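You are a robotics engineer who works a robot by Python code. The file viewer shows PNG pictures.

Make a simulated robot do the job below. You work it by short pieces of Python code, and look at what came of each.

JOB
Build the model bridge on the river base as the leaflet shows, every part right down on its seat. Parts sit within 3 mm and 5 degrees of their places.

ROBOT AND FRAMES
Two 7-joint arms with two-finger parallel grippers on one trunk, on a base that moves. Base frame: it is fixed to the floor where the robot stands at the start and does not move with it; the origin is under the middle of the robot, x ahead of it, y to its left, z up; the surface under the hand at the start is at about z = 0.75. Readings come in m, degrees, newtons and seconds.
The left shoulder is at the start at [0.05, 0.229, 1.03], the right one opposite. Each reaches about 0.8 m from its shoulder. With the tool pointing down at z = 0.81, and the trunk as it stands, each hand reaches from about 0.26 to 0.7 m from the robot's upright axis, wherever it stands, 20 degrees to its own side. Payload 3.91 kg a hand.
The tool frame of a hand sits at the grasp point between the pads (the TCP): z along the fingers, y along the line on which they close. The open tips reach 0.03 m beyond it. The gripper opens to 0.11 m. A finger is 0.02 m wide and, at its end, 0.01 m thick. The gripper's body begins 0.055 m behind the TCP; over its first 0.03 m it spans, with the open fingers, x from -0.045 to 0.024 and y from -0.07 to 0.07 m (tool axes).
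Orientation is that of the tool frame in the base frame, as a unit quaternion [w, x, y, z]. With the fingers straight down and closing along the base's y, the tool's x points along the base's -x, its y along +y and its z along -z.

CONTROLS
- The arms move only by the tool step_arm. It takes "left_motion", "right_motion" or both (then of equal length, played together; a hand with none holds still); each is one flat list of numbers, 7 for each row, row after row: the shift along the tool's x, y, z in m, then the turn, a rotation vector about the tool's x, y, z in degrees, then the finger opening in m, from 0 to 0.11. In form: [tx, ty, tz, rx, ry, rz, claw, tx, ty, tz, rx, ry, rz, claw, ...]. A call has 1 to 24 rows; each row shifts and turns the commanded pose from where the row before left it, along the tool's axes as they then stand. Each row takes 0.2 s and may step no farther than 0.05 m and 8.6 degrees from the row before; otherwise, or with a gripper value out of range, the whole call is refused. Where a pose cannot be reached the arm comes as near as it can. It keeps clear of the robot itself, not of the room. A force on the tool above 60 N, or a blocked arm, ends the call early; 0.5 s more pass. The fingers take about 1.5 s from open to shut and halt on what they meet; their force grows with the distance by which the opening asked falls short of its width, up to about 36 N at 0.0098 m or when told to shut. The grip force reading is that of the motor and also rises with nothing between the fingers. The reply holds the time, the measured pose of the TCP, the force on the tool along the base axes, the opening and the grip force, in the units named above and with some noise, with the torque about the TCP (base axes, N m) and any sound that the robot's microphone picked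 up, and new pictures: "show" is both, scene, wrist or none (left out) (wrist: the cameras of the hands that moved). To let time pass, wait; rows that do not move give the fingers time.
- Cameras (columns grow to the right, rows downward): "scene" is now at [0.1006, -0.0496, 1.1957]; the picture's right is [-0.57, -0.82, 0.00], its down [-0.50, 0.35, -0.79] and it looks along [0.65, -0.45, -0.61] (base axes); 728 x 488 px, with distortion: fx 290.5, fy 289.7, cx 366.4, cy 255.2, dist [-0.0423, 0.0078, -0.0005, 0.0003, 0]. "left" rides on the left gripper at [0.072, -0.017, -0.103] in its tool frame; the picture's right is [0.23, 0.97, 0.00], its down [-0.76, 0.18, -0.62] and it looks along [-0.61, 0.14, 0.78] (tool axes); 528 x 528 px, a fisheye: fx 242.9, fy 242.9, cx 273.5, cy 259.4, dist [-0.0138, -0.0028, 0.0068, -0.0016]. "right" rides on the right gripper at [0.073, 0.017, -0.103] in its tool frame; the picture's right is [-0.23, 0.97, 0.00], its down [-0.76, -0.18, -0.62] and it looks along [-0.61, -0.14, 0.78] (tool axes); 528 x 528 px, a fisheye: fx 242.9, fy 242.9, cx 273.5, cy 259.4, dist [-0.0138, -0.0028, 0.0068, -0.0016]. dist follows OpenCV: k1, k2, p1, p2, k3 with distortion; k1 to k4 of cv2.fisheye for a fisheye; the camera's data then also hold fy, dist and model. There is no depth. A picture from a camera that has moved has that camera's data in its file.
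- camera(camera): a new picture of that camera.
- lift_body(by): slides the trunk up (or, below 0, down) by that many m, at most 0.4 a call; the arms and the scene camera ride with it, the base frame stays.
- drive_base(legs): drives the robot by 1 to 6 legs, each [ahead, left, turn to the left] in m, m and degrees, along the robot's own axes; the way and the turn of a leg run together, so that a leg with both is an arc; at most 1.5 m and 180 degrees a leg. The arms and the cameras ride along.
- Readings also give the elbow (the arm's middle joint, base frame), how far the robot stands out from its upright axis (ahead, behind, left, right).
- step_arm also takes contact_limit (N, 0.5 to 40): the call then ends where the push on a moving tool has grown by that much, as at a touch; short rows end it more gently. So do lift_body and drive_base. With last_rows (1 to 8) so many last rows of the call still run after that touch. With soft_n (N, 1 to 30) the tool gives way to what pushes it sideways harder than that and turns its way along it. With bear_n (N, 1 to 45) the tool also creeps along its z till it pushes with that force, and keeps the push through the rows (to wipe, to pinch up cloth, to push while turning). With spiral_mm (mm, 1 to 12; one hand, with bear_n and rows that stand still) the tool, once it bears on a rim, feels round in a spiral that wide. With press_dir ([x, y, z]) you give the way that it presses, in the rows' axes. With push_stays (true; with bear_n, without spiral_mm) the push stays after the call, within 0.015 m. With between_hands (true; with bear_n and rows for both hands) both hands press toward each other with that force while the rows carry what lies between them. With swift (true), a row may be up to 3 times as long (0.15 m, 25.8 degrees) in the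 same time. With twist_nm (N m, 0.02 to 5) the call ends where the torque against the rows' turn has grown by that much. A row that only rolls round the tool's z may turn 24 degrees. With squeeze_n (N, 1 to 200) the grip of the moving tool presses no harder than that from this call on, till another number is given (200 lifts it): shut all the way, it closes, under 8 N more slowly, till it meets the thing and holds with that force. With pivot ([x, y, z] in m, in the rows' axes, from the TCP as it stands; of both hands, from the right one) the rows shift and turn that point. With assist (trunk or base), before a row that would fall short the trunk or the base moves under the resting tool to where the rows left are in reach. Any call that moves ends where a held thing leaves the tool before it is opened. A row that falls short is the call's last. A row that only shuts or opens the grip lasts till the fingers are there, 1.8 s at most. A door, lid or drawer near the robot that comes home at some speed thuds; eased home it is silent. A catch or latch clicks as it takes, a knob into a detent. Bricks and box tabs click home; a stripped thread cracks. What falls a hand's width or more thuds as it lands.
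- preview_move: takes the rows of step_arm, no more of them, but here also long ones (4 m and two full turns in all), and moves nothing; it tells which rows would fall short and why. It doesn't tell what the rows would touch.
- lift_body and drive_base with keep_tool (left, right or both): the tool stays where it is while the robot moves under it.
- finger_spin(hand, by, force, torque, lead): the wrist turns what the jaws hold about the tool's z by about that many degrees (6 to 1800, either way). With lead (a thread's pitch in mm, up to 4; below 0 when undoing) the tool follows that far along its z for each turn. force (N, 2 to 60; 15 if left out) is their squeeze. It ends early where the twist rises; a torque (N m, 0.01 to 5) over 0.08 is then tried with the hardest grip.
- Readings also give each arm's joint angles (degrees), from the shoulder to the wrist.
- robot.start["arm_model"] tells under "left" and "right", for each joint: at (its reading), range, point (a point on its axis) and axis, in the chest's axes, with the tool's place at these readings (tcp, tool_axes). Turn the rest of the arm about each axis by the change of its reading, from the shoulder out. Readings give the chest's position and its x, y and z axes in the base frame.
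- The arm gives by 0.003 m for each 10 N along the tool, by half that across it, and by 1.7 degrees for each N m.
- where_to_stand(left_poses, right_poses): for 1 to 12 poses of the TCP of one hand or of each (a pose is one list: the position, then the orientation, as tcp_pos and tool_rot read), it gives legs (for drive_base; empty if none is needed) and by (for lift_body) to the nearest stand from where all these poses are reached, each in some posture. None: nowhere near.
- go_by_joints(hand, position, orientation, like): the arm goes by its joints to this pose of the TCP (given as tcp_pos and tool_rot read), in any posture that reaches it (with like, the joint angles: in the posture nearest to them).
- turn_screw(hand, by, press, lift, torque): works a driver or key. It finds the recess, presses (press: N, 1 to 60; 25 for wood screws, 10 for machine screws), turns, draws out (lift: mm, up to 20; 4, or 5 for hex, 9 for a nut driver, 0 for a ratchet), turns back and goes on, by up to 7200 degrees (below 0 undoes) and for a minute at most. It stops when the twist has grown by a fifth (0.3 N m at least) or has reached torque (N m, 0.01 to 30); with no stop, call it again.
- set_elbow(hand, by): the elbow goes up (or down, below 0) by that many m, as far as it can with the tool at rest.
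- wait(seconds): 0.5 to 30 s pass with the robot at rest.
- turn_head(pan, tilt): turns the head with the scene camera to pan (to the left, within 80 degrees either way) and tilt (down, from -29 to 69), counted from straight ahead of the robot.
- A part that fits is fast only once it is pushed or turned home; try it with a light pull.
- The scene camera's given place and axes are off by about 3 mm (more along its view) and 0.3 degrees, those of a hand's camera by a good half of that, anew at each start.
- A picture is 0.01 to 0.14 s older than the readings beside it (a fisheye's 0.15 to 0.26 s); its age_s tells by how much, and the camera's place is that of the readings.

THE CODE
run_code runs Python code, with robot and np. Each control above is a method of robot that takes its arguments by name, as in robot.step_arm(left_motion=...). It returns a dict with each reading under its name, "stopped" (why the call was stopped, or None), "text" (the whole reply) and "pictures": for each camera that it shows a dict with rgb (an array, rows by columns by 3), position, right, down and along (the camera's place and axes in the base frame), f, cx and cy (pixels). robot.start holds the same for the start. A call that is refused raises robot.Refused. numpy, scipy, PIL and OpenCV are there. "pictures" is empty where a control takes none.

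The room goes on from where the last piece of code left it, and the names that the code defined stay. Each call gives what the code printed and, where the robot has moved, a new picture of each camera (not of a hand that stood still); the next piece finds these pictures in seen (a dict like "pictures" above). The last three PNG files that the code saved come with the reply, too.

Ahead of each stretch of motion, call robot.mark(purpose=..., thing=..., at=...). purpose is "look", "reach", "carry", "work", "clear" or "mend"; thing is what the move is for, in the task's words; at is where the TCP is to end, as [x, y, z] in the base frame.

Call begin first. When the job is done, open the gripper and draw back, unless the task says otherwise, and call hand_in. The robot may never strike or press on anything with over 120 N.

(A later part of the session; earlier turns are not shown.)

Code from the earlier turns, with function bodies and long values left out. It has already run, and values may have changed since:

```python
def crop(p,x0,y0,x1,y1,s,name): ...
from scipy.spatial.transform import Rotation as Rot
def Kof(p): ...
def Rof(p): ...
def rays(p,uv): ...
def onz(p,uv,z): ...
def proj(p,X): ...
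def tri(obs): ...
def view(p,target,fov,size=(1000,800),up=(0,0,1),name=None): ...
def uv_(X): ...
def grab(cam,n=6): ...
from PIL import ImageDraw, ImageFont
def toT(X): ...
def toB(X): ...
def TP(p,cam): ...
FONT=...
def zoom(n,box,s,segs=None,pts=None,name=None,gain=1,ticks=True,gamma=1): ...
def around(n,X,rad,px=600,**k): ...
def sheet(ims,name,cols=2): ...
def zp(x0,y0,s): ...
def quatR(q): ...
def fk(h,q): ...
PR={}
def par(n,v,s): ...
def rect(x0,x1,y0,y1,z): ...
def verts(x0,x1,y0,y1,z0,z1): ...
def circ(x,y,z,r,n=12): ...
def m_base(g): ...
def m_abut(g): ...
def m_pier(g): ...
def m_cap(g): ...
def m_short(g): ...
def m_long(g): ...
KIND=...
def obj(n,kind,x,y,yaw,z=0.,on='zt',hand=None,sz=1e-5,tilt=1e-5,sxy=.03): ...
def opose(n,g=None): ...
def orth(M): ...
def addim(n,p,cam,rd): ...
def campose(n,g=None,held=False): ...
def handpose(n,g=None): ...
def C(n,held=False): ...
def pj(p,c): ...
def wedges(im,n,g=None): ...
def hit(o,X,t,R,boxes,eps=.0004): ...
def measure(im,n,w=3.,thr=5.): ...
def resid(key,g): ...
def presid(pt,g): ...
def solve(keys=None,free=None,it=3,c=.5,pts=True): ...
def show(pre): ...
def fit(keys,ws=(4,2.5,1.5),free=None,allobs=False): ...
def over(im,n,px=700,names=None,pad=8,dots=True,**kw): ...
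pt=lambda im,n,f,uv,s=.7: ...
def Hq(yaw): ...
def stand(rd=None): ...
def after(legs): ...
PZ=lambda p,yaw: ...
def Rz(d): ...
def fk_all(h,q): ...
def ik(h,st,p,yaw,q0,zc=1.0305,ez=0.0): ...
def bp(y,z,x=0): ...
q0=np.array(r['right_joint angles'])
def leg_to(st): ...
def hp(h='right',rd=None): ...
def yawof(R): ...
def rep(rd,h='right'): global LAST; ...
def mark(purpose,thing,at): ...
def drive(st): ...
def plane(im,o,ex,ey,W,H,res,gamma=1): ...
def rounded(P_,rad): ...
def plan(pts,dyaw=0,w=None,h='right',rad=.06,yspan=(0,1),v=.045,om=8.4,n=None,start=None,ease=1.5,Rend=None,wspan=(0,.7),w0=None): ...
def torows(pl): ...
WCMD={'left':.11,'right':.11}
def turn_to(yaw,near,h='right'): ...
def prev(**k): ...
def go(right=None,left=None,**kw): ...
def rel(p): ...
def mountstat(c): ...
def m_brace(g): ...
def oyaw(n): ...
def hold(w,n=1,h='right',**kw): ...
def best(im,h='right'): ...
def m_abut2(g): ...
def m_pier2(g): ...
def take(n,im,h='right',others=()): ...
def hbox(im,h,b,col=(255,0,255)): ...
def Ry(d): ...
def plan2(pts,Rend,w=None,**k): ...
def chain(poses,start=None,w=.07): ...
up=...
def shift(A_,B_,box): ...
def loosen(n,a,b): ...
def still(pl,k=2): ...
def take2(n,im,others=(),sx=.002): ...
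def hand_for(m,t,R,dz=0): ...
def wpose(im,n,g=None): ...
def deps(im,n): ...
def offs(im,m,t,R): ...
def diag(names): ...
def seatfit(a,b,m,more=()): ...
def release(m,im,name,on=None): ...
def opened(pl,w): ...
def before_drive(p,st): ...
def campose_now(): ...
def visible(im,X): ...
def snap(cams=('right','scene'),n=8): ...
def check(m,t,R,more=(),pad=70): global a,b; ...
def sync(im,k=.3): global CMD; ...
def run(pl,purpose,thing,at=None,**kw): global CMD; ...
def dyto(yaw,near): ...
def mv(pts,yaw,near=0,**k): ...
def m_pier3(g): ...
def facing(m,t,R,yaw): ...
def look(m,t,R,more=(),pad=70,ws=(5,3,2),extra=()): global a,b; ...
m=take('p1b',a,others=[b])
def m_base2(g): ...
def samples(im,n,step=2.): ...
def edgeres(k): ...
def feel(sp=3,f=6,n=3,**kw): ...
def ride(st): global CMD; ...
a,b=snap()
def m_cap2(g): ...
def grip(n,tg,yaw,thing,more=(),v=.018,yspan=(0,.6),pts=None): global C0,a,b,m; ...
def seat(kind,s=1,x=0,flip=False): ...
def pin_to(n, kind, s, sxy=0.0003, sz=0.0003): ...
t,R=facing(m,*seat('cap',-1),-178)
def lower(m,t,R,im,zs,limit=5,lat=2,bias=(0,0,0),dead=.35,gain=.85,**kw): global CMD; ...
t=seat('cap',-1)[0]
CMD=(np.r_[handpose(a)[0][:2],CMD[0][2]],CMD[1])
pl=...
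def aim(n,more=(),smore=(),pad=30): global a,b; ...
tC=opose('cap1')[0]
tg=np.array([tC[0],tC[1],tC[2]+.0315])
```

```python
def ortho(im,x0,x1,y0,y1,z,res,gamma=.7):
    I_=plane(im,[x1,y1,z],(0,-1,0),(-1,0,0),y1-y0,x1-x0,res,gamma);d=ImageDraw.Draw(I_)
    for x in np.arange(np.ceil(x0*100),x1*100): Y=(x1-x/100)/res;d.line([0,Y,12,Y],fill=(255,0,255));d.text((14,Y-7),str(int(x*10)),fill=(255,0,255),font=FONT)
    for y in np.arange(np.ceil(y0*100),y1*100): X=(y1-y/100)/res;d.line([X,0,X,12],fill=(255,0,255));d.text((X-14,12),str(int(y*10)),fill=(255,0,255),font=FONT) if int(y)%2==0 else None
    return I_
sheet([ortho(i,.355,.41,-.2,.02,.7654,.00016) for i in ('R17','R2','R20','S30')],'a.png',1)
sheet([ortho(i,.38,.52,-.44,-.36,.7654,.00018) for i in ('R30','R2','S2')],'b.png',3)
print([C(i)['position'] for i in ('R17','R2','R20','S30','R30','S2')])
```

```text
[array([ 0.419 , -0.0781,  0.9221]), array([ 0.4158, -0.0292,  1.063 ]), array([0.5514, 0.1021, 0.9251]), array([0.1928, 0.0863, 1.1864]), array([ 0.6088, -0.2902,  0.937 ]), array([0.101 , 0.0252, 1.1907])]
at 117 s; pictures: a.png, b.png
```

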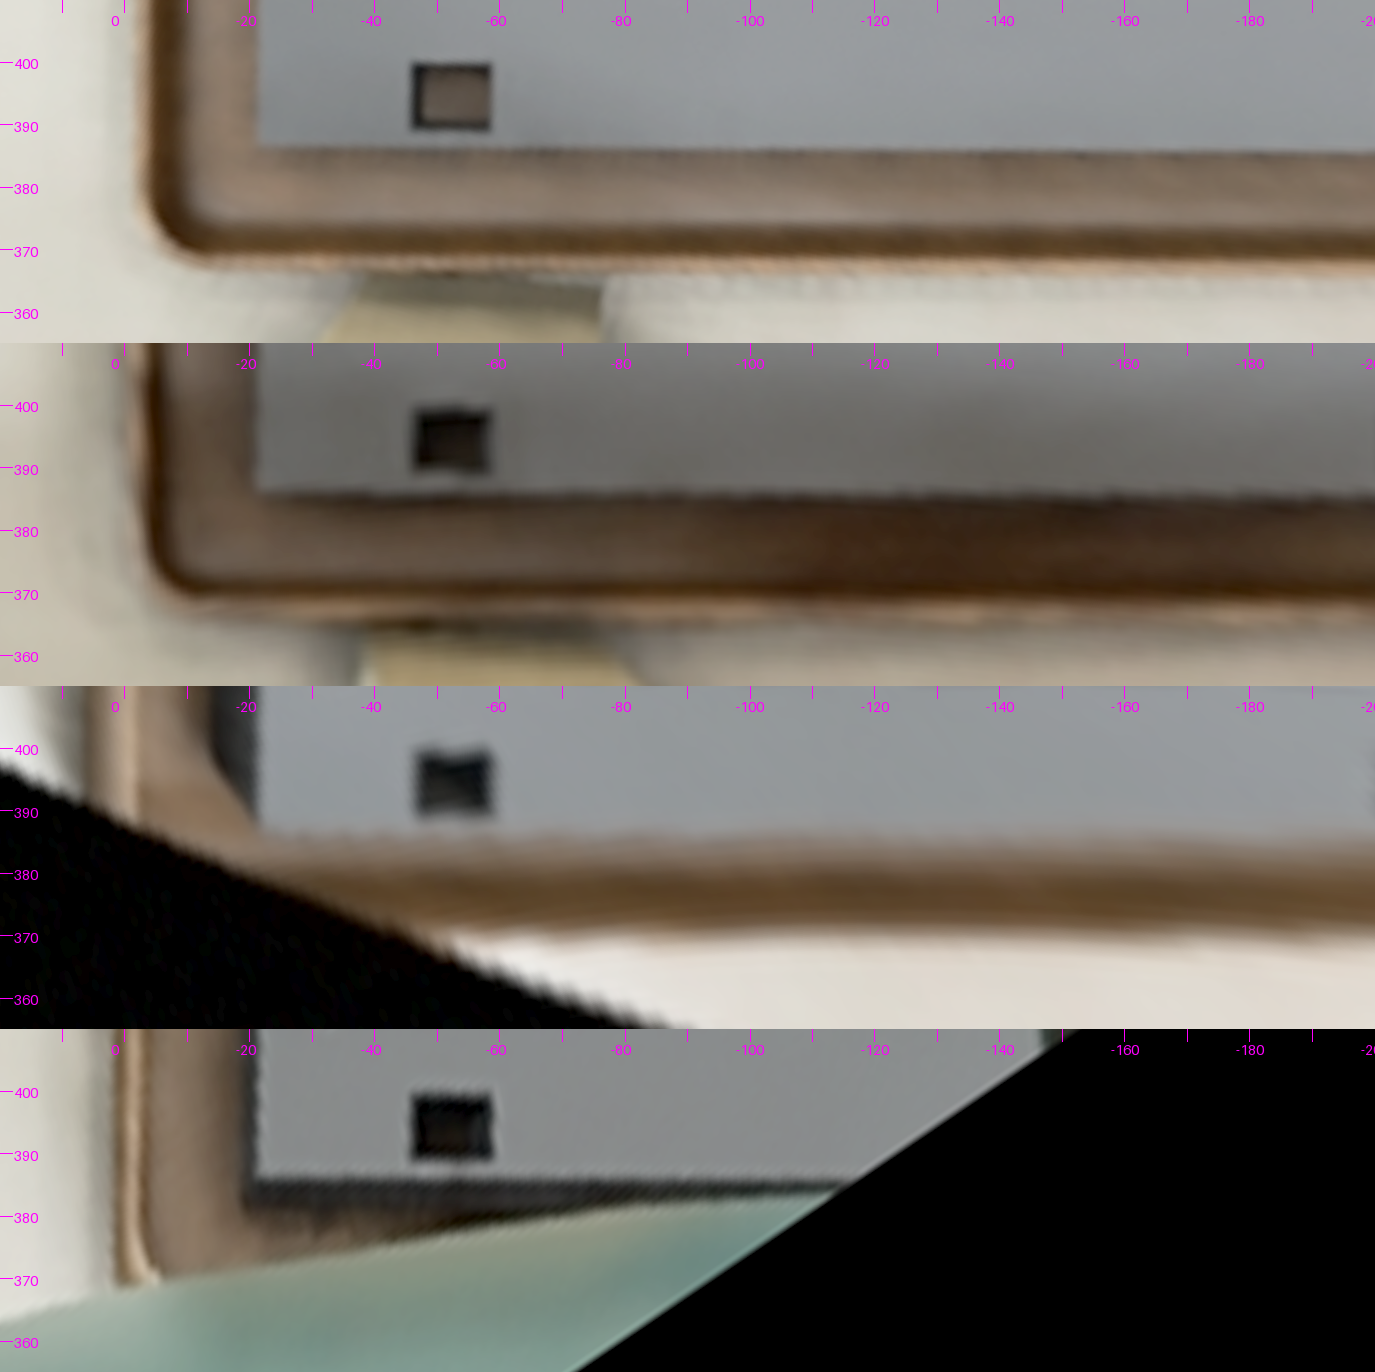

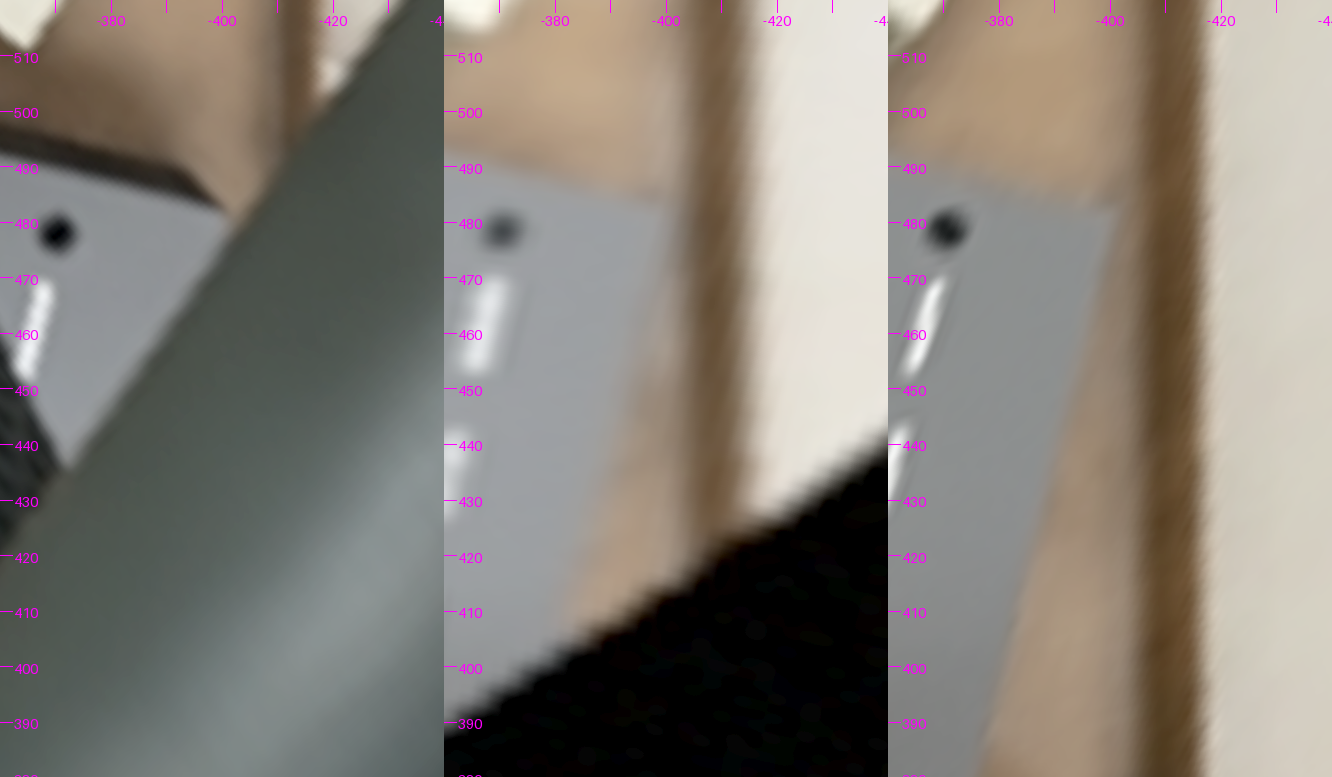

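```python
TG=dict(capL=(bp(.11,.868),-178),capLup=(bp(.11,.93),-178),s1=([.56,-.134,.786],-170.7),s2=([.434,-.359,.786],-193.9),s2up=([.434,-.359,.9],-193.9),long=([.417,-.13,.786],-90),longup=([.417,-.13,.92],-90),deckL=(bp(.167,.88),-88),deckLup=(bp(.167,.92),-88),deckR=(bp(-.167,.88),-88),deckRup=(bp(-.167,.93),-88),mid=(bp(0,.88),-88),ar1=([.65,-.108,.84],-90),ar1up=([.65,-.108,.95],-90),midup=(bp(0,.97),-88))
for st in ([.105,.37,27],):
    print(st,'shoulder',Rz(st[2])@[.05,-.229,0]+[st[0],st[1],0])
    for k,(p,y) in TG.items():
        q,e,el=ik('right',st,p,y,q0);print(f'{k:7s}',q.round(0),round(e,1),el.round(2))
```

```text
[0.105, 0.37, 27] shoulder [0.2535 0.1887 0.    ]
capL    [ 91.   0. -86.  80. -90.  94. 105.] 0.0 [0.52 0.35 1.04]
capLup  [ 89.  -2. -72.  78. -95. 108. 104.] 0.0 [0.51 0.36 1.03]
s1      [ 63. 118. -88.  93. -78.  67.  -9.] 0.0 [ 0.28 -0.12  1.09]
s2      [  85.  119. -107.   45.  -73.   77.  -36.] 0.0 [ 0.26 -0.12  1.04]
s2up    [  92.  120.  -73.   45. -105.  102.  -36.] 0.0 [ 0.26 -0.12  1.03]
long    [  89.  145. -100.  115.  -94.   80.  -93.] 0.0 [ 0.12 -0.09  1.03]
longup  [ 91. 144. -75. 114. -84. 105. -93.] 0.0 [ 0.13 -0.1   1.03]
deckL   [ 91. -12. -83.  61. -93.  97.   8.] 0.0 [0.48 0.4  1.04]
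deckLup [  89.  -14.  -71.   59. -101.  106.    7.] 0.0 [0.48 0.41 1.03]
deckR   [ 88.  52. -79. 134. -84.  98.  17.] 0.0 [0.54 0.07 1.03]
deckRup [ 88.  50. -67. 132. -77. 107.  19.] 0.0 [0.55 0.09 1.03]
mid     [ 89.  20. -82. 106. -88.  97.  22.] 0.0 [0.56 0.25 1.03]
ar1     [ 73. 103. -78.  79. -85.  86. -87.] 0.0 [ 0.35 -0.11  1.05]
ar1up   [ 112.   98.  -86.   75. -100.  114.  -88.] 0.0 [ 0.37 -0.1   1.02]
midup   [ 89.  15. -64. 101. -86. 115.  23.] 0.0 [0.55 0.27 1.03]
at 117 s; pictures: none, as the robot has not moved
```

```python
SD=[.108,.375,24]
t,R=facing(m,*seat('cap',1),-178);ph,Rh=hand_for(m,t,R)
pb,dy=before_drive([.468,.55,.925],SD);print(pb,dy)
pl=mv([[CMD[0][0]-.005,CMD[0][1],.915],[.53,0,.925],pb],yawof(Rh)+dy,-37,rad=[.07,.2],yspan=(.15,.9),v=.047,ease=3);print(len(pl[1]))
run(pl,'carry','second pier cap',at=ph)
ride(SD)
run(still(mv([[*ph[:2],.915],ph+up*.018],yawof(Rh),0,rad=.03,v=.028,ease=2.5)),'carry','second pier cap',at=ph)
look(m,lambda:seat('cap',1)[0],R,more=('PL','AL','CR'),ws=(4,3,2));
```

```text
[0.4029 0.2981 0.925 ] 16.700000000000003
20
t 121.6 stopped None | pos [0.403  0.2964 0.9257] yaw -161.02 tilt [0.09 0.06] F [ 0.5 -0.3  0. ] M [-0.03 -0.04  0.01] w 0.0349 gf 36.0 q [96.6, 13.1, -82.2, 97.0, -82.4, 98.3, 106.4] elbow [0.56 0.04 1.07] stand [ 0.108  0.027 40.7  ]
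   >> ["right joints allow a turn about the tool's z of: [110.0, -270.0]"]
t 124.7 stopped None | pos [0.4635 0.5577 0.925 ] yaw -177.41 tilt [ 0.15 -0.05] F [0.1 0.7 0.5] M [-0.01 -0.02  0.  ] w 0.0349 gf 36.5 q [96.6, 13.2, -82.1, 96.9, -82.3, 98.4, 106.3] elbow [0.54 0.27 1.07] stand [ 0.103  0.383 24.2  ]
t 126.6 stopped None | pos [0.455  0.6383 0.8852] yaw -177.77 tilt [0.21 0.1 ] F [-0.5 -1.  -0.8] M [-0.01 -0.    0.  ] w 0.0349 gf 36.7 q [93.7, -1.3, -86.3, 79.3, -86.8, 94.3, 102.9] elbow [0.51 0.35 1.06] stand [ 0.103  0.382 24.2  ]
   >> ["right joints allow a turn about the tool's z of: [70.0, -270.0]"]
pictures ['R32', 'S32']
{('R32', 'base'): (261, 0.21), ('R32', 'AL'): (201, 0.2), ('R32', 'CR'): (109, 0.22)}
{('S32', 'base'): (344, 0.16)}
{('R32', 'base'): (254, 0.17), ('R32', 'cap1_h'): (183, 0.17), ('R32', 'AL'): (201, 0.16), ('R32', 'CR'): (107, 0.17), ('S32', 'base'): (342, 0.14), ('S32', 'cap1_h'): (39, 0.11), ('S32', 'PL'): (21, 0.14), ('S32', 'AL'): (84, 0.08), ('S32', 'CR'): (81, 0.12)}
scene0=3.3(0.4)  scene1=0.8(0.5)  scene2=-9.0(0.5)  scene3=0.30(0.03)  scene4=-0.34(0.03)  scene5=0.29(0.03)  right0=-0.8(0.1)  right1=2.2(0.3)  right2=-5.3(0.4)  right3=-0.19(0.04)  right4=0.09(0.04)  right5=-0.25(0.03)
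zt=750.7(0.5)  ztray=3.6(0.3)  base.x=458.0(0.3)  base.y=528.4(0.3)  base.yaw=2.05(0.03)  cap1_h.x=-0.5(0.2)  cap1_h.y=0.1(0.1)  cap1_h.z=-32.7(0.5)  cap1_h.yaw=179.89(0.13)  cap1_h.rx=-0.19(0.29)  cap1_h.ry=0.00(0.23)
PL.x=454.2(0.4)  PL.y=638.3(0.4)  PL.z=21.9(0.2)  PL.yaw=-178.21(0.54)  PL.rx=-0.35(0.29)  PL.ry=-0.05(0.26)
AL.x=449.2(0.4)  AL.y=753.7(0.4)  AL.z=29.7(0.3)  AL.yaw=2.04(0.14)  AL.rx=0.14(0.17)  AL.ry=0.26(0.15)
CR.x=461.8(0.3)  CR.y=418.4(0.3)  CR.z=84.4(0.3)  CR.yaw=2.05(0.31)  CR.rx=0.48(0.49)  CR.ry=0.19(0.33)
R32 fit-cam [-0.8  0.6 -0.9] [-0.03  0.06 -0.1 ] fit-reading [-2.4 -0.3  0.5]
cmd-vs-seen [-1.  -0.3  0.1] [-0.11  0.27  0.  ]
offset from seat (base axes) mm [-1.19 -0.31 17.93] deg [-0.29  0.28  0.  ]
at 127 s; pictures: scene, right, left, a.png
```

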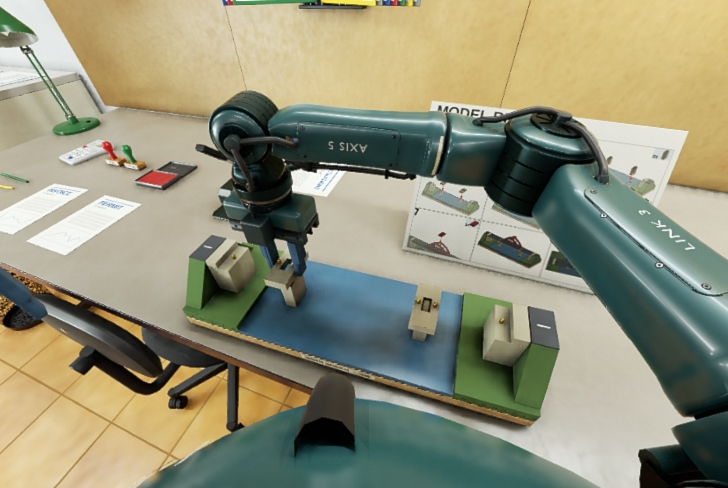

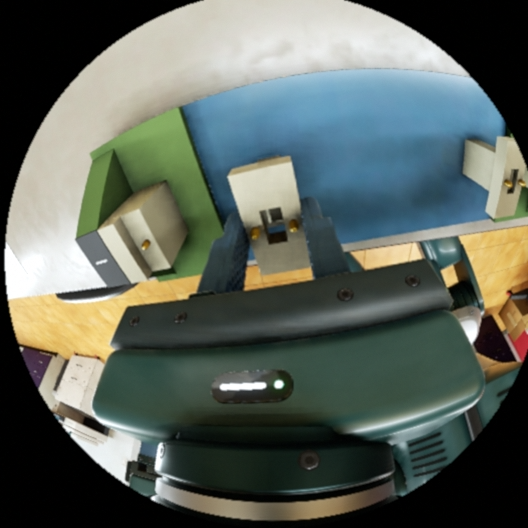

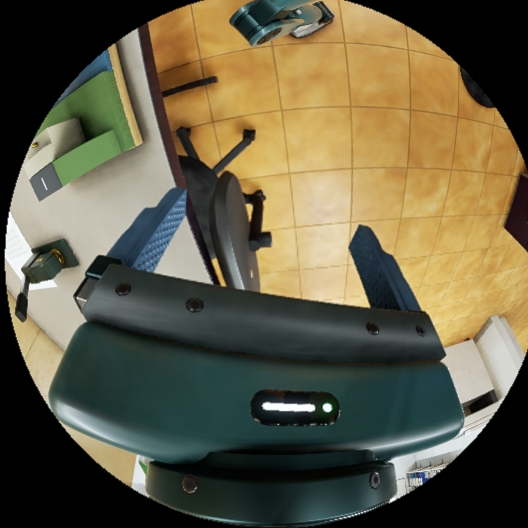

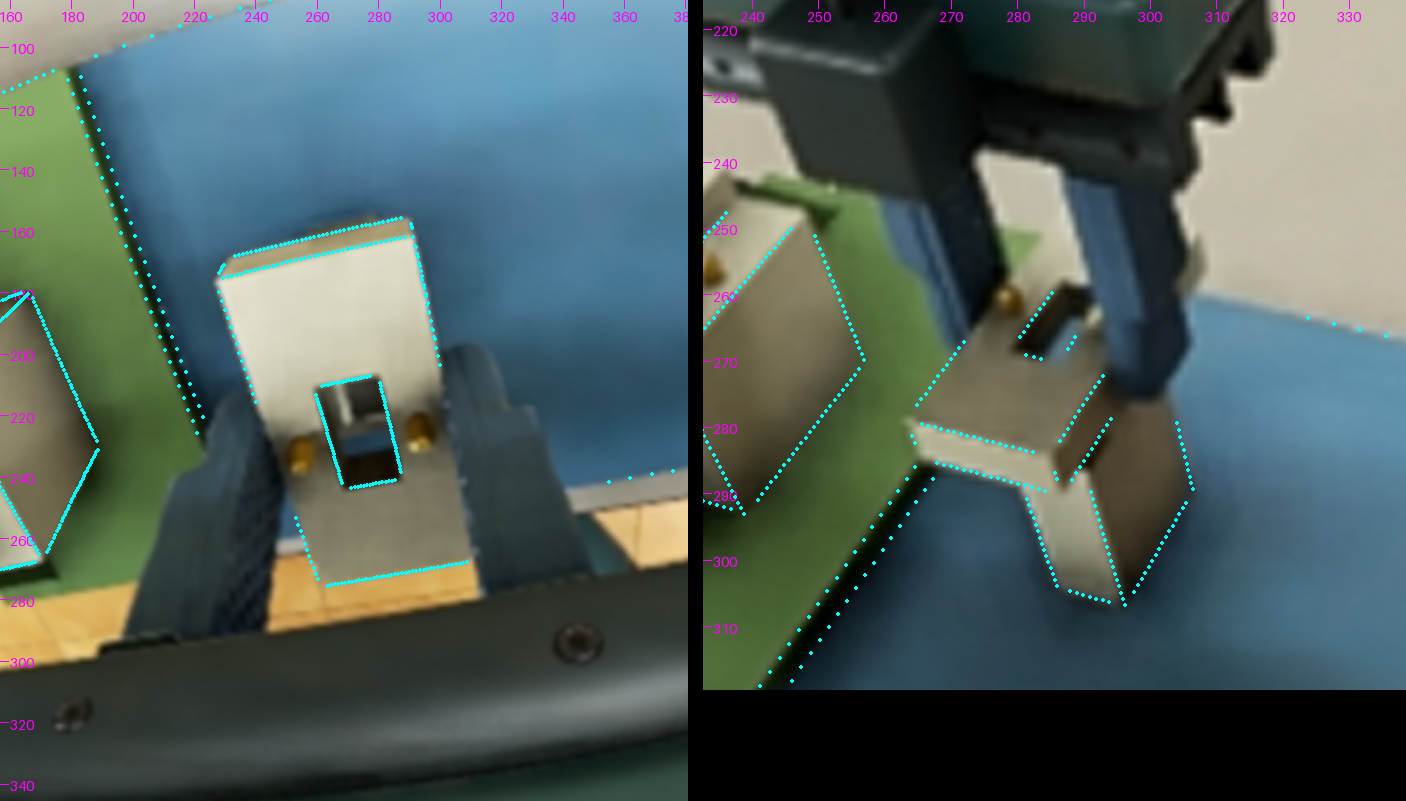

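```python
t=seat('cap',1)[0]
rd=lower(m,t,R,a,[.0158,.0135,*np.arange(.0118,-.0035,-.0016)],limit=6)
check(m,t,R,more=('PL','AL','CR'));
```

```text
corr [  1.     0.3  -17.93] [0. 0. 0.] rows 12
t 129.2 stopped None | pos [0.4567 0.6403 0.8681] yaw -177.77 tilt [0.   0.26] F [-0.5 -2.1  4.5] M [-0.07 -0.06  0.03] w 0.0349 gf 36.3 q [92.1, -1.4, -87.7, 79.2, -88.2, 92.8, 102.8] elbow [0.51 0.34 1.04] stand [ 0.103  0.382 24.2  ]
   >> ["right joints allow a turn about the tool's z of: [70.0, -270.0]"]
pictures ['R33', 'S33']
{('R33', 'base'): (264, 0.22), ('S33', 'base'): (329, 0.15), ('S33', 'cap1_h'): (38, 0.17), ('R33', 'cap1_h'): (183, 0.17), ('R33', 'AL'): (218, 0.17), ('R33', 'CR'): (77, 0.25), ('S33', 'PL'): (14, 0.08), ('S33', 'AL'): (62, 0.11), ('S33', 'CR'): (82, 0.11)}
R33 fit-cam [-0.7 -0.5 -0.8] [-0.03  0.09 -0.05] fit-reading [-3.2 -1.5 -0.2]
offset from seat (base axes) mm [-0.22  0.39  0.1 ] deg [-0.36  0.23  0.07]
at 129 s; pictures: scene, right, a.png
```

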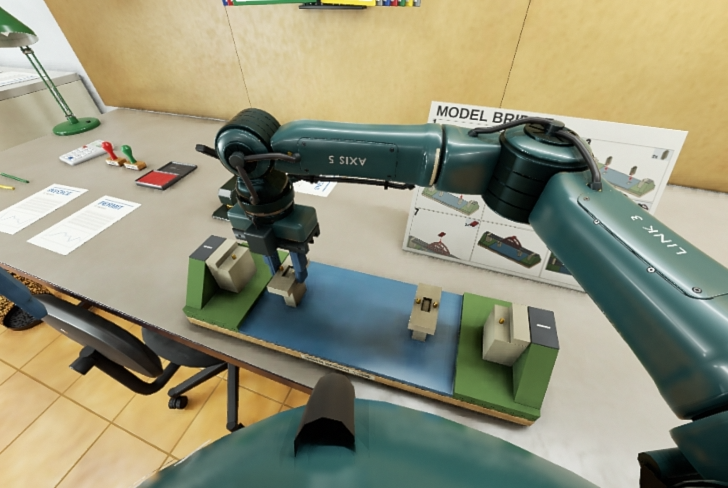

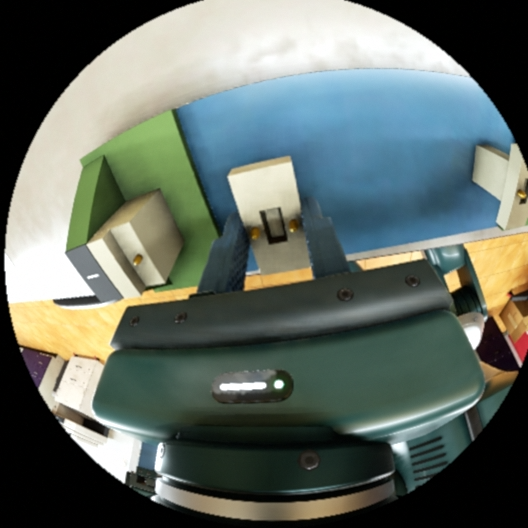

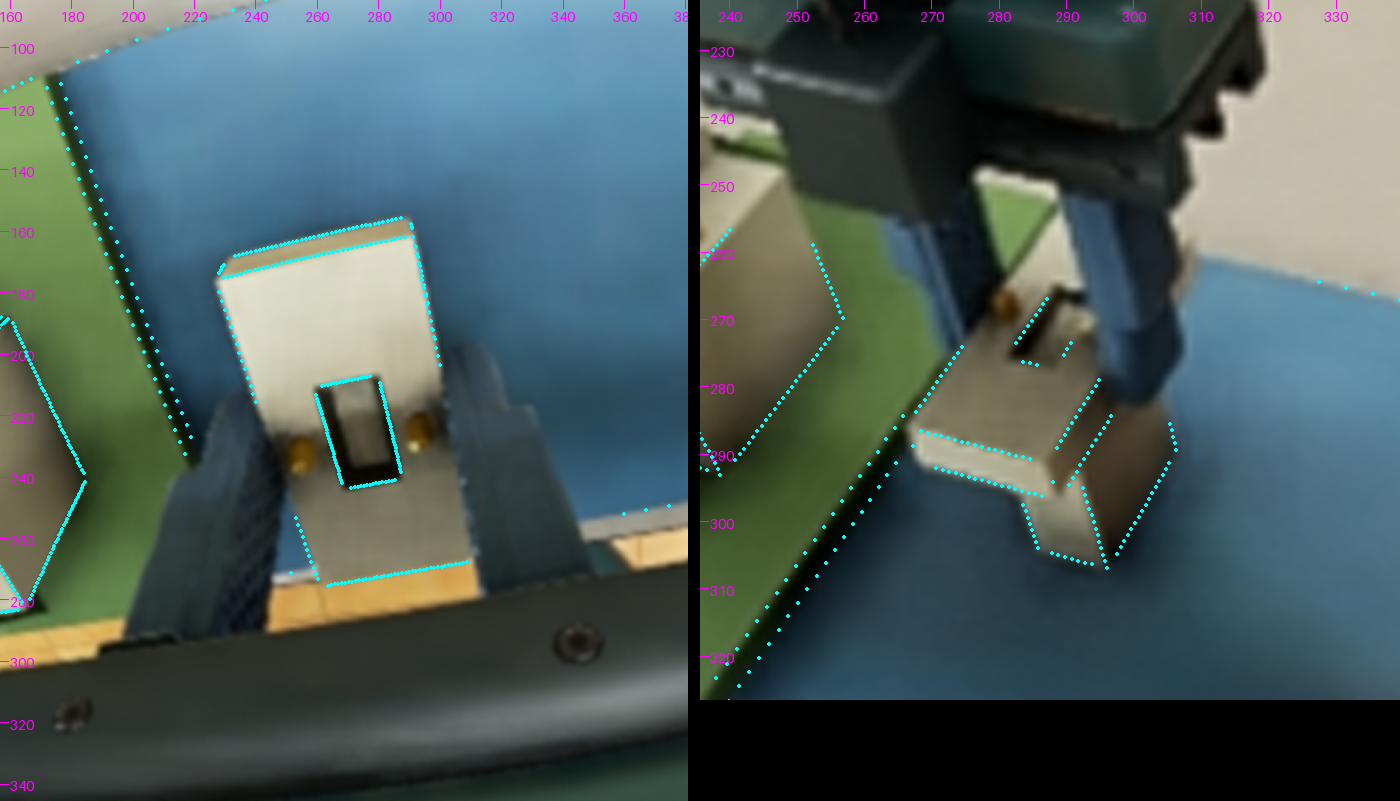

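```python
def local(im,n,uv,zl):
    t_,R_=wpose(im,n);p=C(im);o=(p['position']-t_)@R_;d=rays(p,uv)@R_;return o+d*((zl-o[2])/d[:,2])[:,None]
print('cap pins',local('R31','cap1_h',[(254.5,232.3),(293.7,225)],PR['C_h']+.003),'abut pin',local('R4','abA',[(278.5,167.5)],PR['A_h']+.003),local('R5','abA_h',[(268.7,227.7)],PR['A_h']+.003))
release(m,a,'CL');pin_to('CL','cap',1,sxy=.0006)
CMD=(np.r_[handpose(a)[0][:2],CMD[0][2]],CMD[1])
run(opened(plan2([CMD[0]+[0,0,.036],CMD[0]+[.005,-.03,.052]],CMD[1],w=.068,start=CMD,v=.035,ease=1,rad=.02),.068),'clear','second pier cap')
tC=opose('long')[0]
pl=still(mv([[.51,.2,.92],[tC[0]+.005,tC[1],.885],[tC[0]+.005,tC[1],.826]],oyaw('long')-90,88,w=.068,rad=[.2,.05],yspan=(.05,.85),v=.0485,ease=2.6));print(len(pl[1]))
run(pl,'reach','long deck',at=[tC[0],tC[1],.786])
aim('long',more=('s1',),smore=('CL','CR','PL','PRt'),pad=25)
```

```text
cap pins [[ 0.0001  0.012   0.0165]
 [ 0.     -0.0121  0.0165]] abut pin [[ 0.     -0.0119  0.0713]] [[ 0.     -0.0119  0.0713]]
t 131.3 stopped None | pos [0.4619 0.6088 0.9161] yaw -177.67 tilt [ 0.2  -0.16] F [-0.7 -0.   0.6] M [-0.    0.01  0.  ] w 0.0678 gf 0.0 q [96.3, 4.2, -83.8, 85.5, -84.1, 97.0, 103.9] elbow [0.53 0.32 1.07] stand [ 0.103  0.382 24.2  ]
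   >> ["right joints allow a turn about the tool's z of: [70.0, -270.0]"]
21
t 135.5 stopped None | pos [ 0.4254 -0.1295  0.8239] yaw -90.03 tilt [-0.23 -0.28] F [-0.6  0.7 -0.2] M [ 0.03  0.01 -0.06] w 0.0678 gf 0.0 q [90.8, 140.3, -92.3, 112.9, -91.0, 88.4, -93.0] elbow [ 0.13 -0.09  1.02] stand [ 0.103  0.382 24.2  ]
   >> ["right joints allow a turn about the tool's z of: [260.0, -80.0]"]
pictures ['R34', 'S34']
{('R34', 'long'): (185, 0.21), ('R34', 's1'): (159, 0.1)}
{('S34', 'base'): (417, 0.11)}
{('R34', 'long'): (185, 0.17), ('R34', 's1'): (159, 0.08), ('S34', 'base'): (415, 0.12), ('S34', 'CL'): (87, 0.07), ('S34', 'CR'): (86, 0.08), ('S34', 'PL'): (18, 0.14), ('S34', 'PRt'): (9, 0.15)}
zt=750.7(0.4)  ztray=3.6(0.3)
long.x=415.0(0.3)  long.y=-130.3(0.3)  long.yaw=-0.31(0.05)
s1.x=560.1(0.3)  s1.y=-133.9(0.3)  s1.yaw=-80.72(0.10)
CL.x=454.0(0.4)  CL.y=638.3(0.4)  CL.z=84.4(0.3)  CL.yaw=1.91(0.53)  CL.rx=0.03(0.75)  CL.ry=-0.18(0.55)
CR.x=461.7(0.3)  CR.y=418.5(0.3)  CR.z=84.5(0.3)  CR.yaw=2.05(0.21)  CR.rx=0.69(0.42)  CR.ry=0.19(0.26)
PL.x=454.3(0.4)  PL.y=638.4(0.4)  PL.z=21.9(0.2)  PL.yaw=-178.21(0.46)  PL.rx=-0.35(0.28)  PL.ry=-0.05(0.26)
PRt.x=462.1(0.3)  PRt.y=418.7(0.3)  PRt.z=22.0(0.3)  PRt.yaw=2.23(0.50)  PRt.rx=-0.14(0.37)  PRt.ry=0.21(0.36)
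R34 fit-cam [ 0.5 -0.5 -0.5] [ 0.02 -0.   -0.  ] fit-reading [-2.6 -0.5  0.8]
cmd-vs-seen [ 2.7  0.3 -1.3] [ 0.26 -0.13  0.21]
at 136 s; pictures: scene, right, a.png
```

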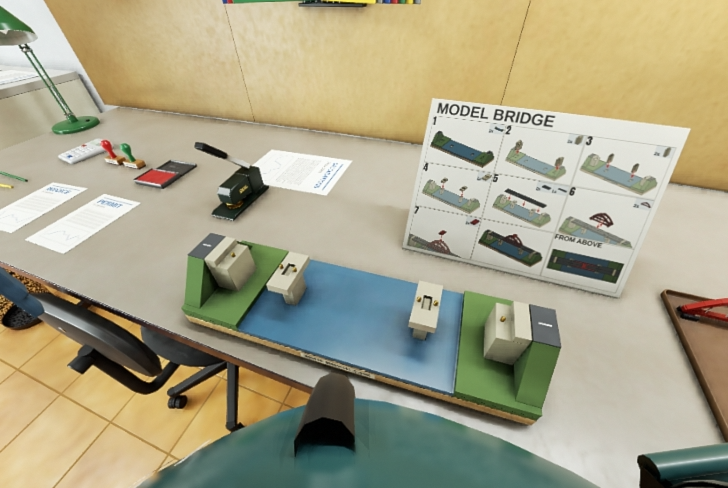

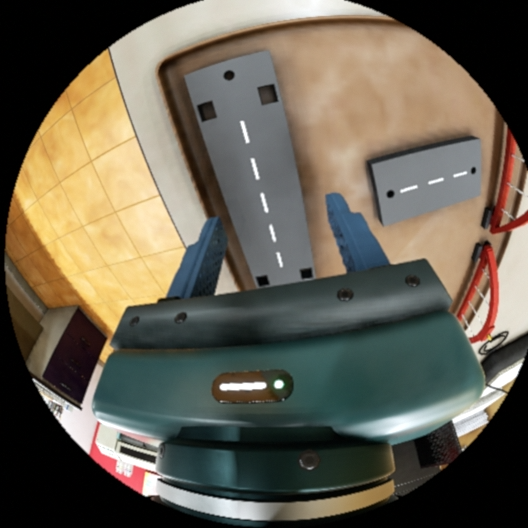

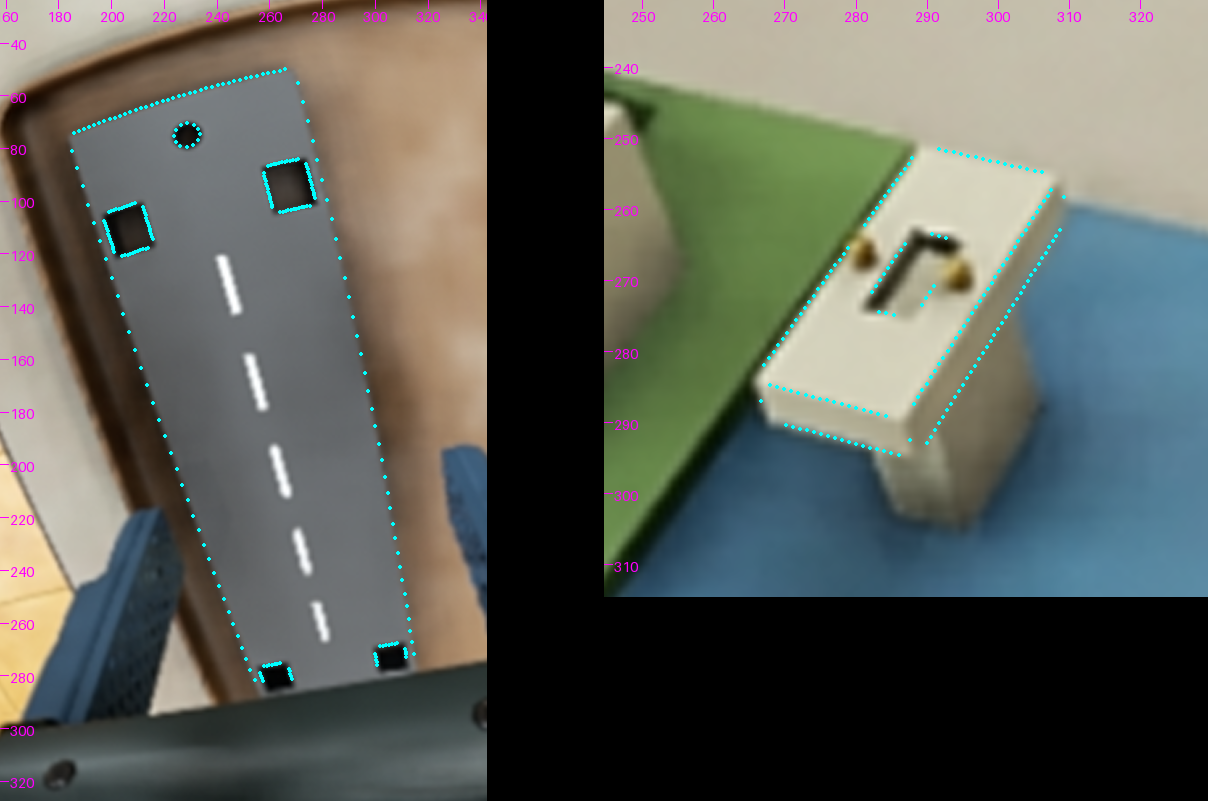

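```python
def m_short2(g):
    E,S=m_short(g);x,y=g['D_x'],g['D_ys'];return E+rect(-x,x,-y,y,0),S
def m_long2(g):
    E,S=m_long(g);x,y=g['D_x'],g['D_yl'];return E+rect(-x,x,-y,y,0),S
KIND['short']=(m_short2,'D_');KIND['long']=(m_long2,'D_')
tC=opose('long')[0];tg=np.array([tC[0]+.0015,tC[1],tC[2]+.0315])
pl=mv([tg+[0,0,.02],tg],oyaw('long')-90,0,v=.005,ease=1,yspan=(0,.4),rad=.012);print(len(pl[1]))
mark('reach','long deck',tg);rd=go(right=pl,contact_limit=5);CMD=pl[1][-1][:2]
assert not rd['stopped']
def gripped(n,more=()):
    global a,b,m
    hold(0);a,b=snap()
    if more: fit([(a,o) for o in more],(4,2.5),free=lambda k:k.startswith(a+'~'))
    m=take(n,a,others=[b])
    fit([(a,m)],(4,3,2),free=lambda k:k.startswith(m))
    fit([(a,o) for o in (m,*more)],(1.5,1.2),allobs=True)
    show(m);diag([a]);sync(a)
    sheet([over(a,m,800,pad=25)],'a.png')
gripped('long',more=('s1',));show('D_')
```

```text
9
t 137.6 stopped None | pos [ 0.4183 -0.1304  0.7838] yaw -90.03 tilt [-0.23 -0.28] F [-0.2  0.3 -0.2] M [-0.02  0.01 -0.03] w 0.0678 gf 0.1 q [91.6, 140.8, -99.9, 112.6, -94.3, 82.2, -93.4] elbow [ 0.12 -0.09  1.02] stand [ 0.103  0.382 24.2  ]
   >> ["right joints allow a turn about the tool's z of: [270.0, -80.0]"]
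t 138.9 stopped None | pos [ 0.4183 -0.1306  0.7838] yaw -90.04 tilt [ 0.17 -0.19] F [-0.1 -0.1 -0.8] M [-0.04  0.03  0.  ] w 0.0572 gf 35.3 q [93.1, 140.8, -100.5, 112.5, -95.4, 83.1, -93.4] elbow [ 0.12 -0.09  1.01] stand [ 0.103  0.382 24.2  ]
   >> ["right joints allow a turn about the tool's z of: [270.0, -80.0]"]
pictures ['R35', 'S35']
{('R35', 's1'): (229, 0.11)}
{('R35', 'long_h'): (166, 0.25)}
{('R35', 'long_h'): (167, 0.19), ('R35', 's1'): (229, 0.1)}
long_h.x=-0.5(0.2)  long_h.y=-0.0(0.2)  long_h.z=-30.8(0.6)  long_h.yaw=89.99(0.11)  long_h.rx=-0.03(0.27)  long_h.ry=-0.03(0.37)
R35 fit-cam [ 0.8 -0.6 -0.7] [-0.01  0.01 -0.  ] fit-reading [-1.2 -0.1  1.4]
cmd-vs-seen [ 0.6 -0.4 -0.6] [0.25 0.15 0.22]
D_x=29.0(0.1)  D_ys=56.6(0.1)  D_yl=108.9(0.2)  D_h=11.4(0.2)  D_ps=45.6(0.1)  D_pl=98.0(0.1)  D_r=3.3(0.0)  D_qx=20.9(0.0)  D_qy=78.0(0.1)  D_qa=5.4(0.0)  D_qb=6.4(0.0)
at 139 s; pictures: scene, right, a.png
```

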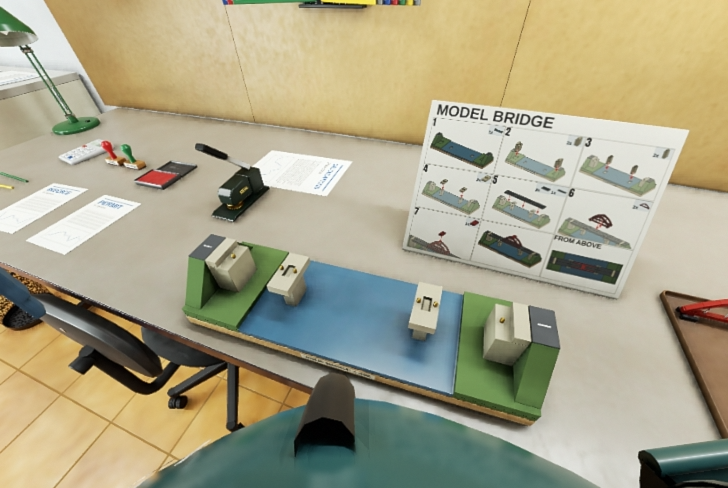

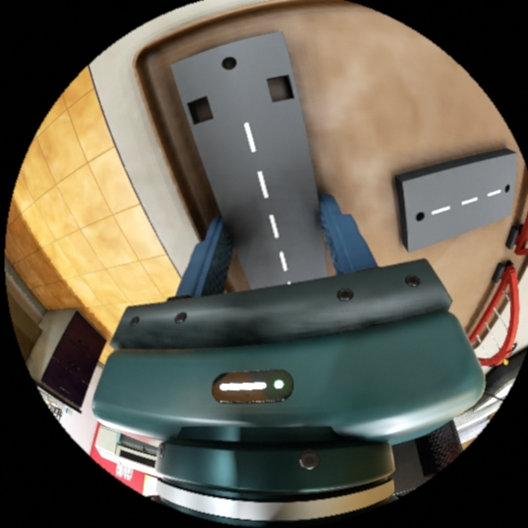

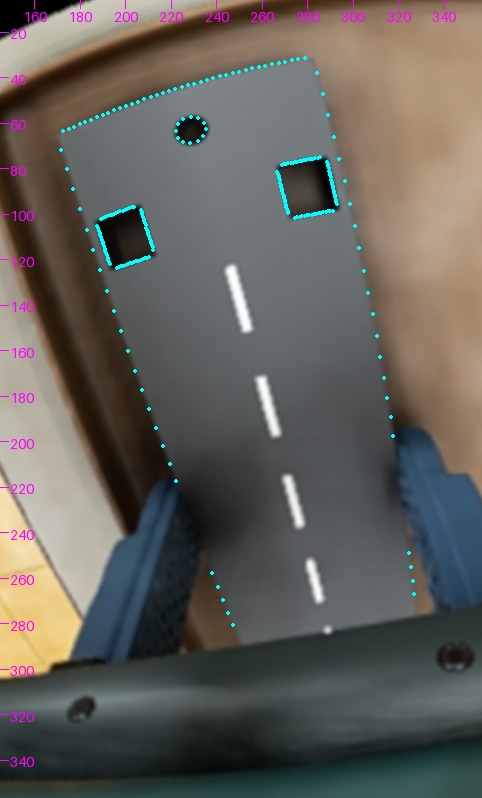

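```python
CMD=(CMD[0]-[.0026,0,-.0015],CMD[1])
def seat_deck(s):
    g=PR;tl,Rl=opose('CL');tr,Rr=opose('CR');Rb=opose('base')[1];h=g['C_h']
    if s==0: p,q=tl+Rb@[0,-.012,h],tr+Rb@[0,.012,h]
    else:
        tc=tl if s>0 else tr;ta,Ra=opose('AL' if s>0 else 'AR')
        p,q=tc+Rb@[0,.012*s,h],ta+Ra@[0,-.012,g['A_h']]
    d=(p-q)*np.sign((p-q)[1]);return (p+q)/2,Rz(np.degrees(np.arctan2(d[1],d[0]))-90),np.linalg.norm(d)
print([ (seat_deck(s)[0],yawof(seat_deck(s)[1]),seat_deck(s)[2]) for s in (0,1,-1)])
t,R=facing(m,*seat_deck(0)[:2],-88);ph,Rh=hand_for(m,t,R)
pl=still(mv([[*CMD[0][:2],.915],[.51,.19,.922],[*ph[:2],.922],ph+up*.016],yawof(Rh),0,rad=[.07,.2,.035],yspan=(.2,.8),v=.047,ease=3));print(len(pl[1]))
run(pl,'carry','long deck',at=ph)
look(m,lambda:seat_deck(0)[0],R,more=('CL','CR'),ws=(4,3,2),pad=30);
```

```text
[(array([0.4578, 0.5284, 0.8487]), np.float64(2.003097660668345), np.float64(0.19598981312850888)), (array([0.4518, 0.696 , 0.8487]), np.float64(2.247814869120276), np.float64(0.09134440240087585)), (array([0.4637, 0.3611, 0.8488]), np.float64(1.9886385216315574), np.float64(0.09070932561010382))]
22
t 143.4 stopped None | pos [0.4607 0.5281 0.8923] yaw -88.08 tilt [ 0.22 -0.08] F [ 0.4  0.2 -0.5] M [0.01 0.03 0.  ] w 0.0572 gf 35.7 q [93.5, 18.8, -83.0, 104.9, -84.6, 96.8, 19.1] elbow [0.55 0.24 1.04] stand [ 0.103  0.382 24.2  ]
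   >> ["right joints allow a turn about the tool's z of: [150.0, -190.0]"]
pictures ['R36', 'S36']
{('R36', 'base'): (93, 0.22), ('R36', 'CL'): (86, 0.13)}
{('S36', 'base'): (393, 0.13)}
{('R36', 'base'): (93, 0.19), ('R36', 'long_h'): (167, 0.24), ('R36', 'CL'): (86, 0.08), ('S36', 'base'): (386, 0.13), ('S36', 'long_h'): (128, 0.13), ('S36', 'CL'): (33, 0.15), ('S36', 'CR'): (54, 0.19)}
scene0=3.2(0.4)  scene1=0.8(0.4)  scene2=-9.1(0.5)  scene3=0.30(0.03)  scene4=-0.33(0.03)  scene5=0.29(0.03)  right0=-0.7(0.1)  right1=2.2(0.3)  right2=-5.2(0.4)  right3=-0.17(0.03)  right4=0.08(0.03)  right5=-0.24(0.03)
zt=750.7(0.4)  ztray=3.6(0.3)  base.x=458.0(0.2)  base.y=528.4(0.3)  base.yaw=2.05(0.03)  long_h.x=-0.5(0.2)  long_h.y=-0.0(0.1)  long_h.z=-30.8(0.5)  long_h.yaw=90.06(0.07)  long_h.rx=-0.25(0.14)  long_h.ry=0.01(0.31)
CL.x=453.8(0.3)  CL.y=638.3(0.4)  CL.z=84.5(0.3)  CL.yaw=1.99(0.30)  CL.rx=-0.11(0.66)  CL.ry=0.06(0.47)
CR.x=461.7(0.3)  CR.y=418.5(0.3)  CR.z=84.5(0.3)  CR.yaw=2.05(0.19)  CR.rx=0.77(0.41)  CR.ry=0.22(0.24)
R36 fit-cam [ 0.7 -0.1  0.3] [ 0.09  0.04 -0.04] fit-reading [-0.4 -1.2  1.5]
cmd-vs-seen [ 2.4 -1.1 -1.7] [ 0.28  0.17 -0.26]
offset from seat (base axes) mm [ 2.45 -1.04 14.22] deg [ 0.03  0.18 -0.19]
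at 143 s; pictures: scene, right, a.png
```

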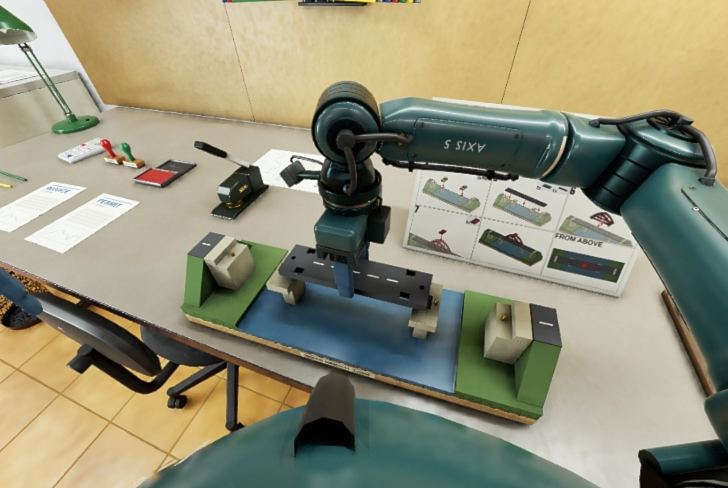

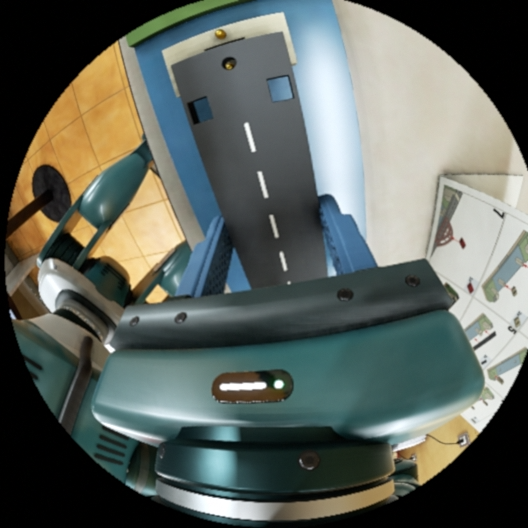

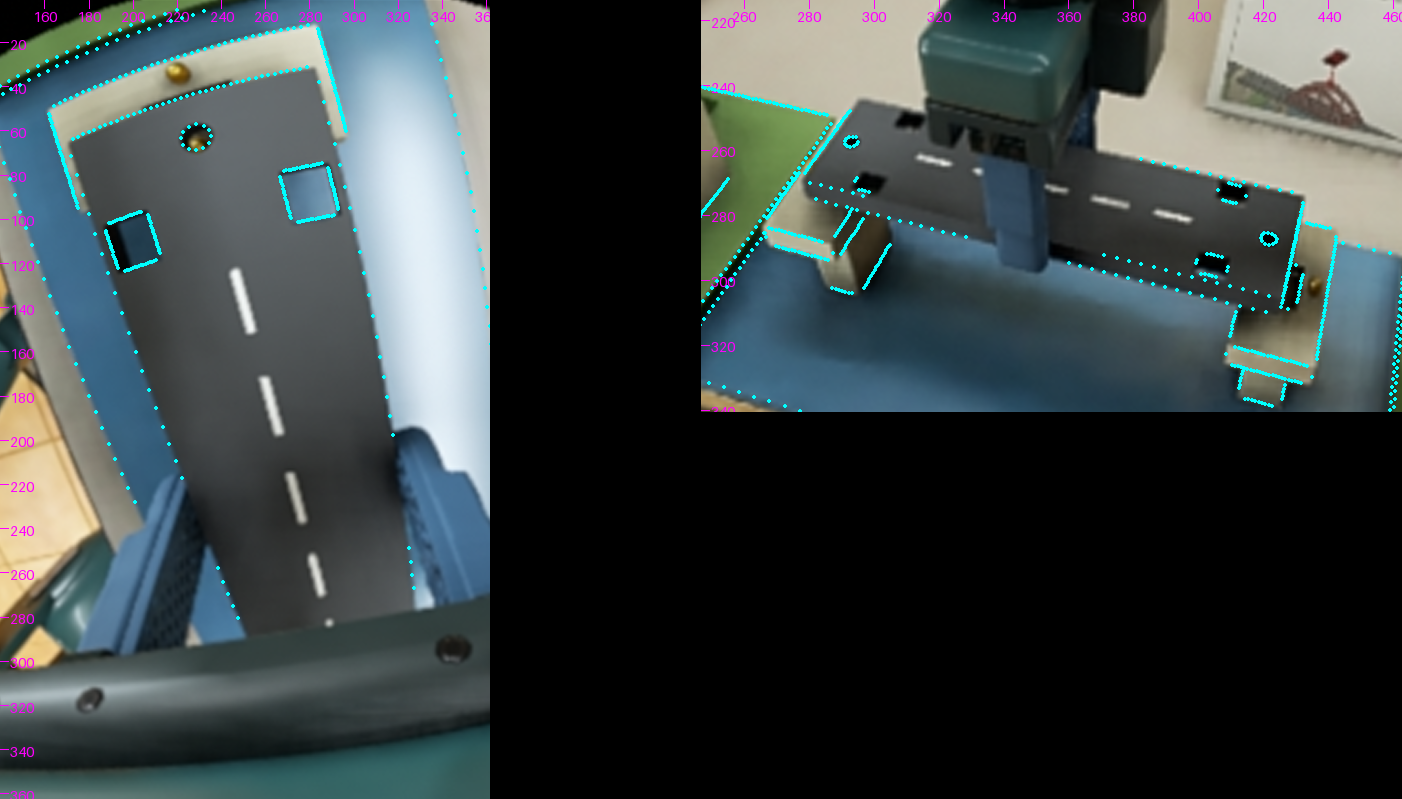

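```python
t,R=facing(m,*seat_deck(0)[:2],-88)
rd=lower(m,t,R,a,[.0132,.012,*np.arange(.0106,-.0035,-.0015)],limit=6,gain=.9)
check(m,t,R,more=('CL','CR'),pad=30);
```

```text
corr [ -2.24   0.86 -14.22] [0.  0.  0.2] rows 12
t 146.6 stopped stopped in row 12 (right hand): the force on the tool changed by as much as was asked; the commanded pose now lies on the row's line, as far along as the tool got | pos [0.4591 0.5293 0.8792] yaw -87.82 tilt [ 0.22 -0.08] F [0.6 0.1 0.8] M [0.01 0.02 0.01] w 0.0572 gf 35.8 q [92.2, 18.5, -84.1, 105.3, -86.2, 95.7, 19.1] elbow [0.55 0.24 1.04] stand [ 0.103  0.382 24.2  ]
   >> ["right joints allow a turn about the tool's z of: [150.0, -190.0]", "stopped in row 12 (right hand): the force on the tool changed by as much as was asked; the commanded pose now lies on the row's line, as far along as the tool got"]
pictures ['R37', 'S37']
{('R37', 'base'): (68, 0.16), ('S37', 'base'): (378, 0.14), ('S37', 'long_h'): (122, 0.12), ('R37', 'long_h'): (167, 0.27), ('R37', 'CL'): (120, 0.11), ('S37', 'CL'): (35, 0.13), ('S37', 'CR'): (55, 0.36)}
R37 fit-cam [ 0.1 -1.1 -0.5] [ 0.01  0.01 -0.07] fit-reading [-1.4 -1.   0.9]
offset from seat (base axes) mm [-0.15  0.54  0.47] deg [-0.03  0.16  0.29]
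at 147 s; pictures: scene, right, a.png
```

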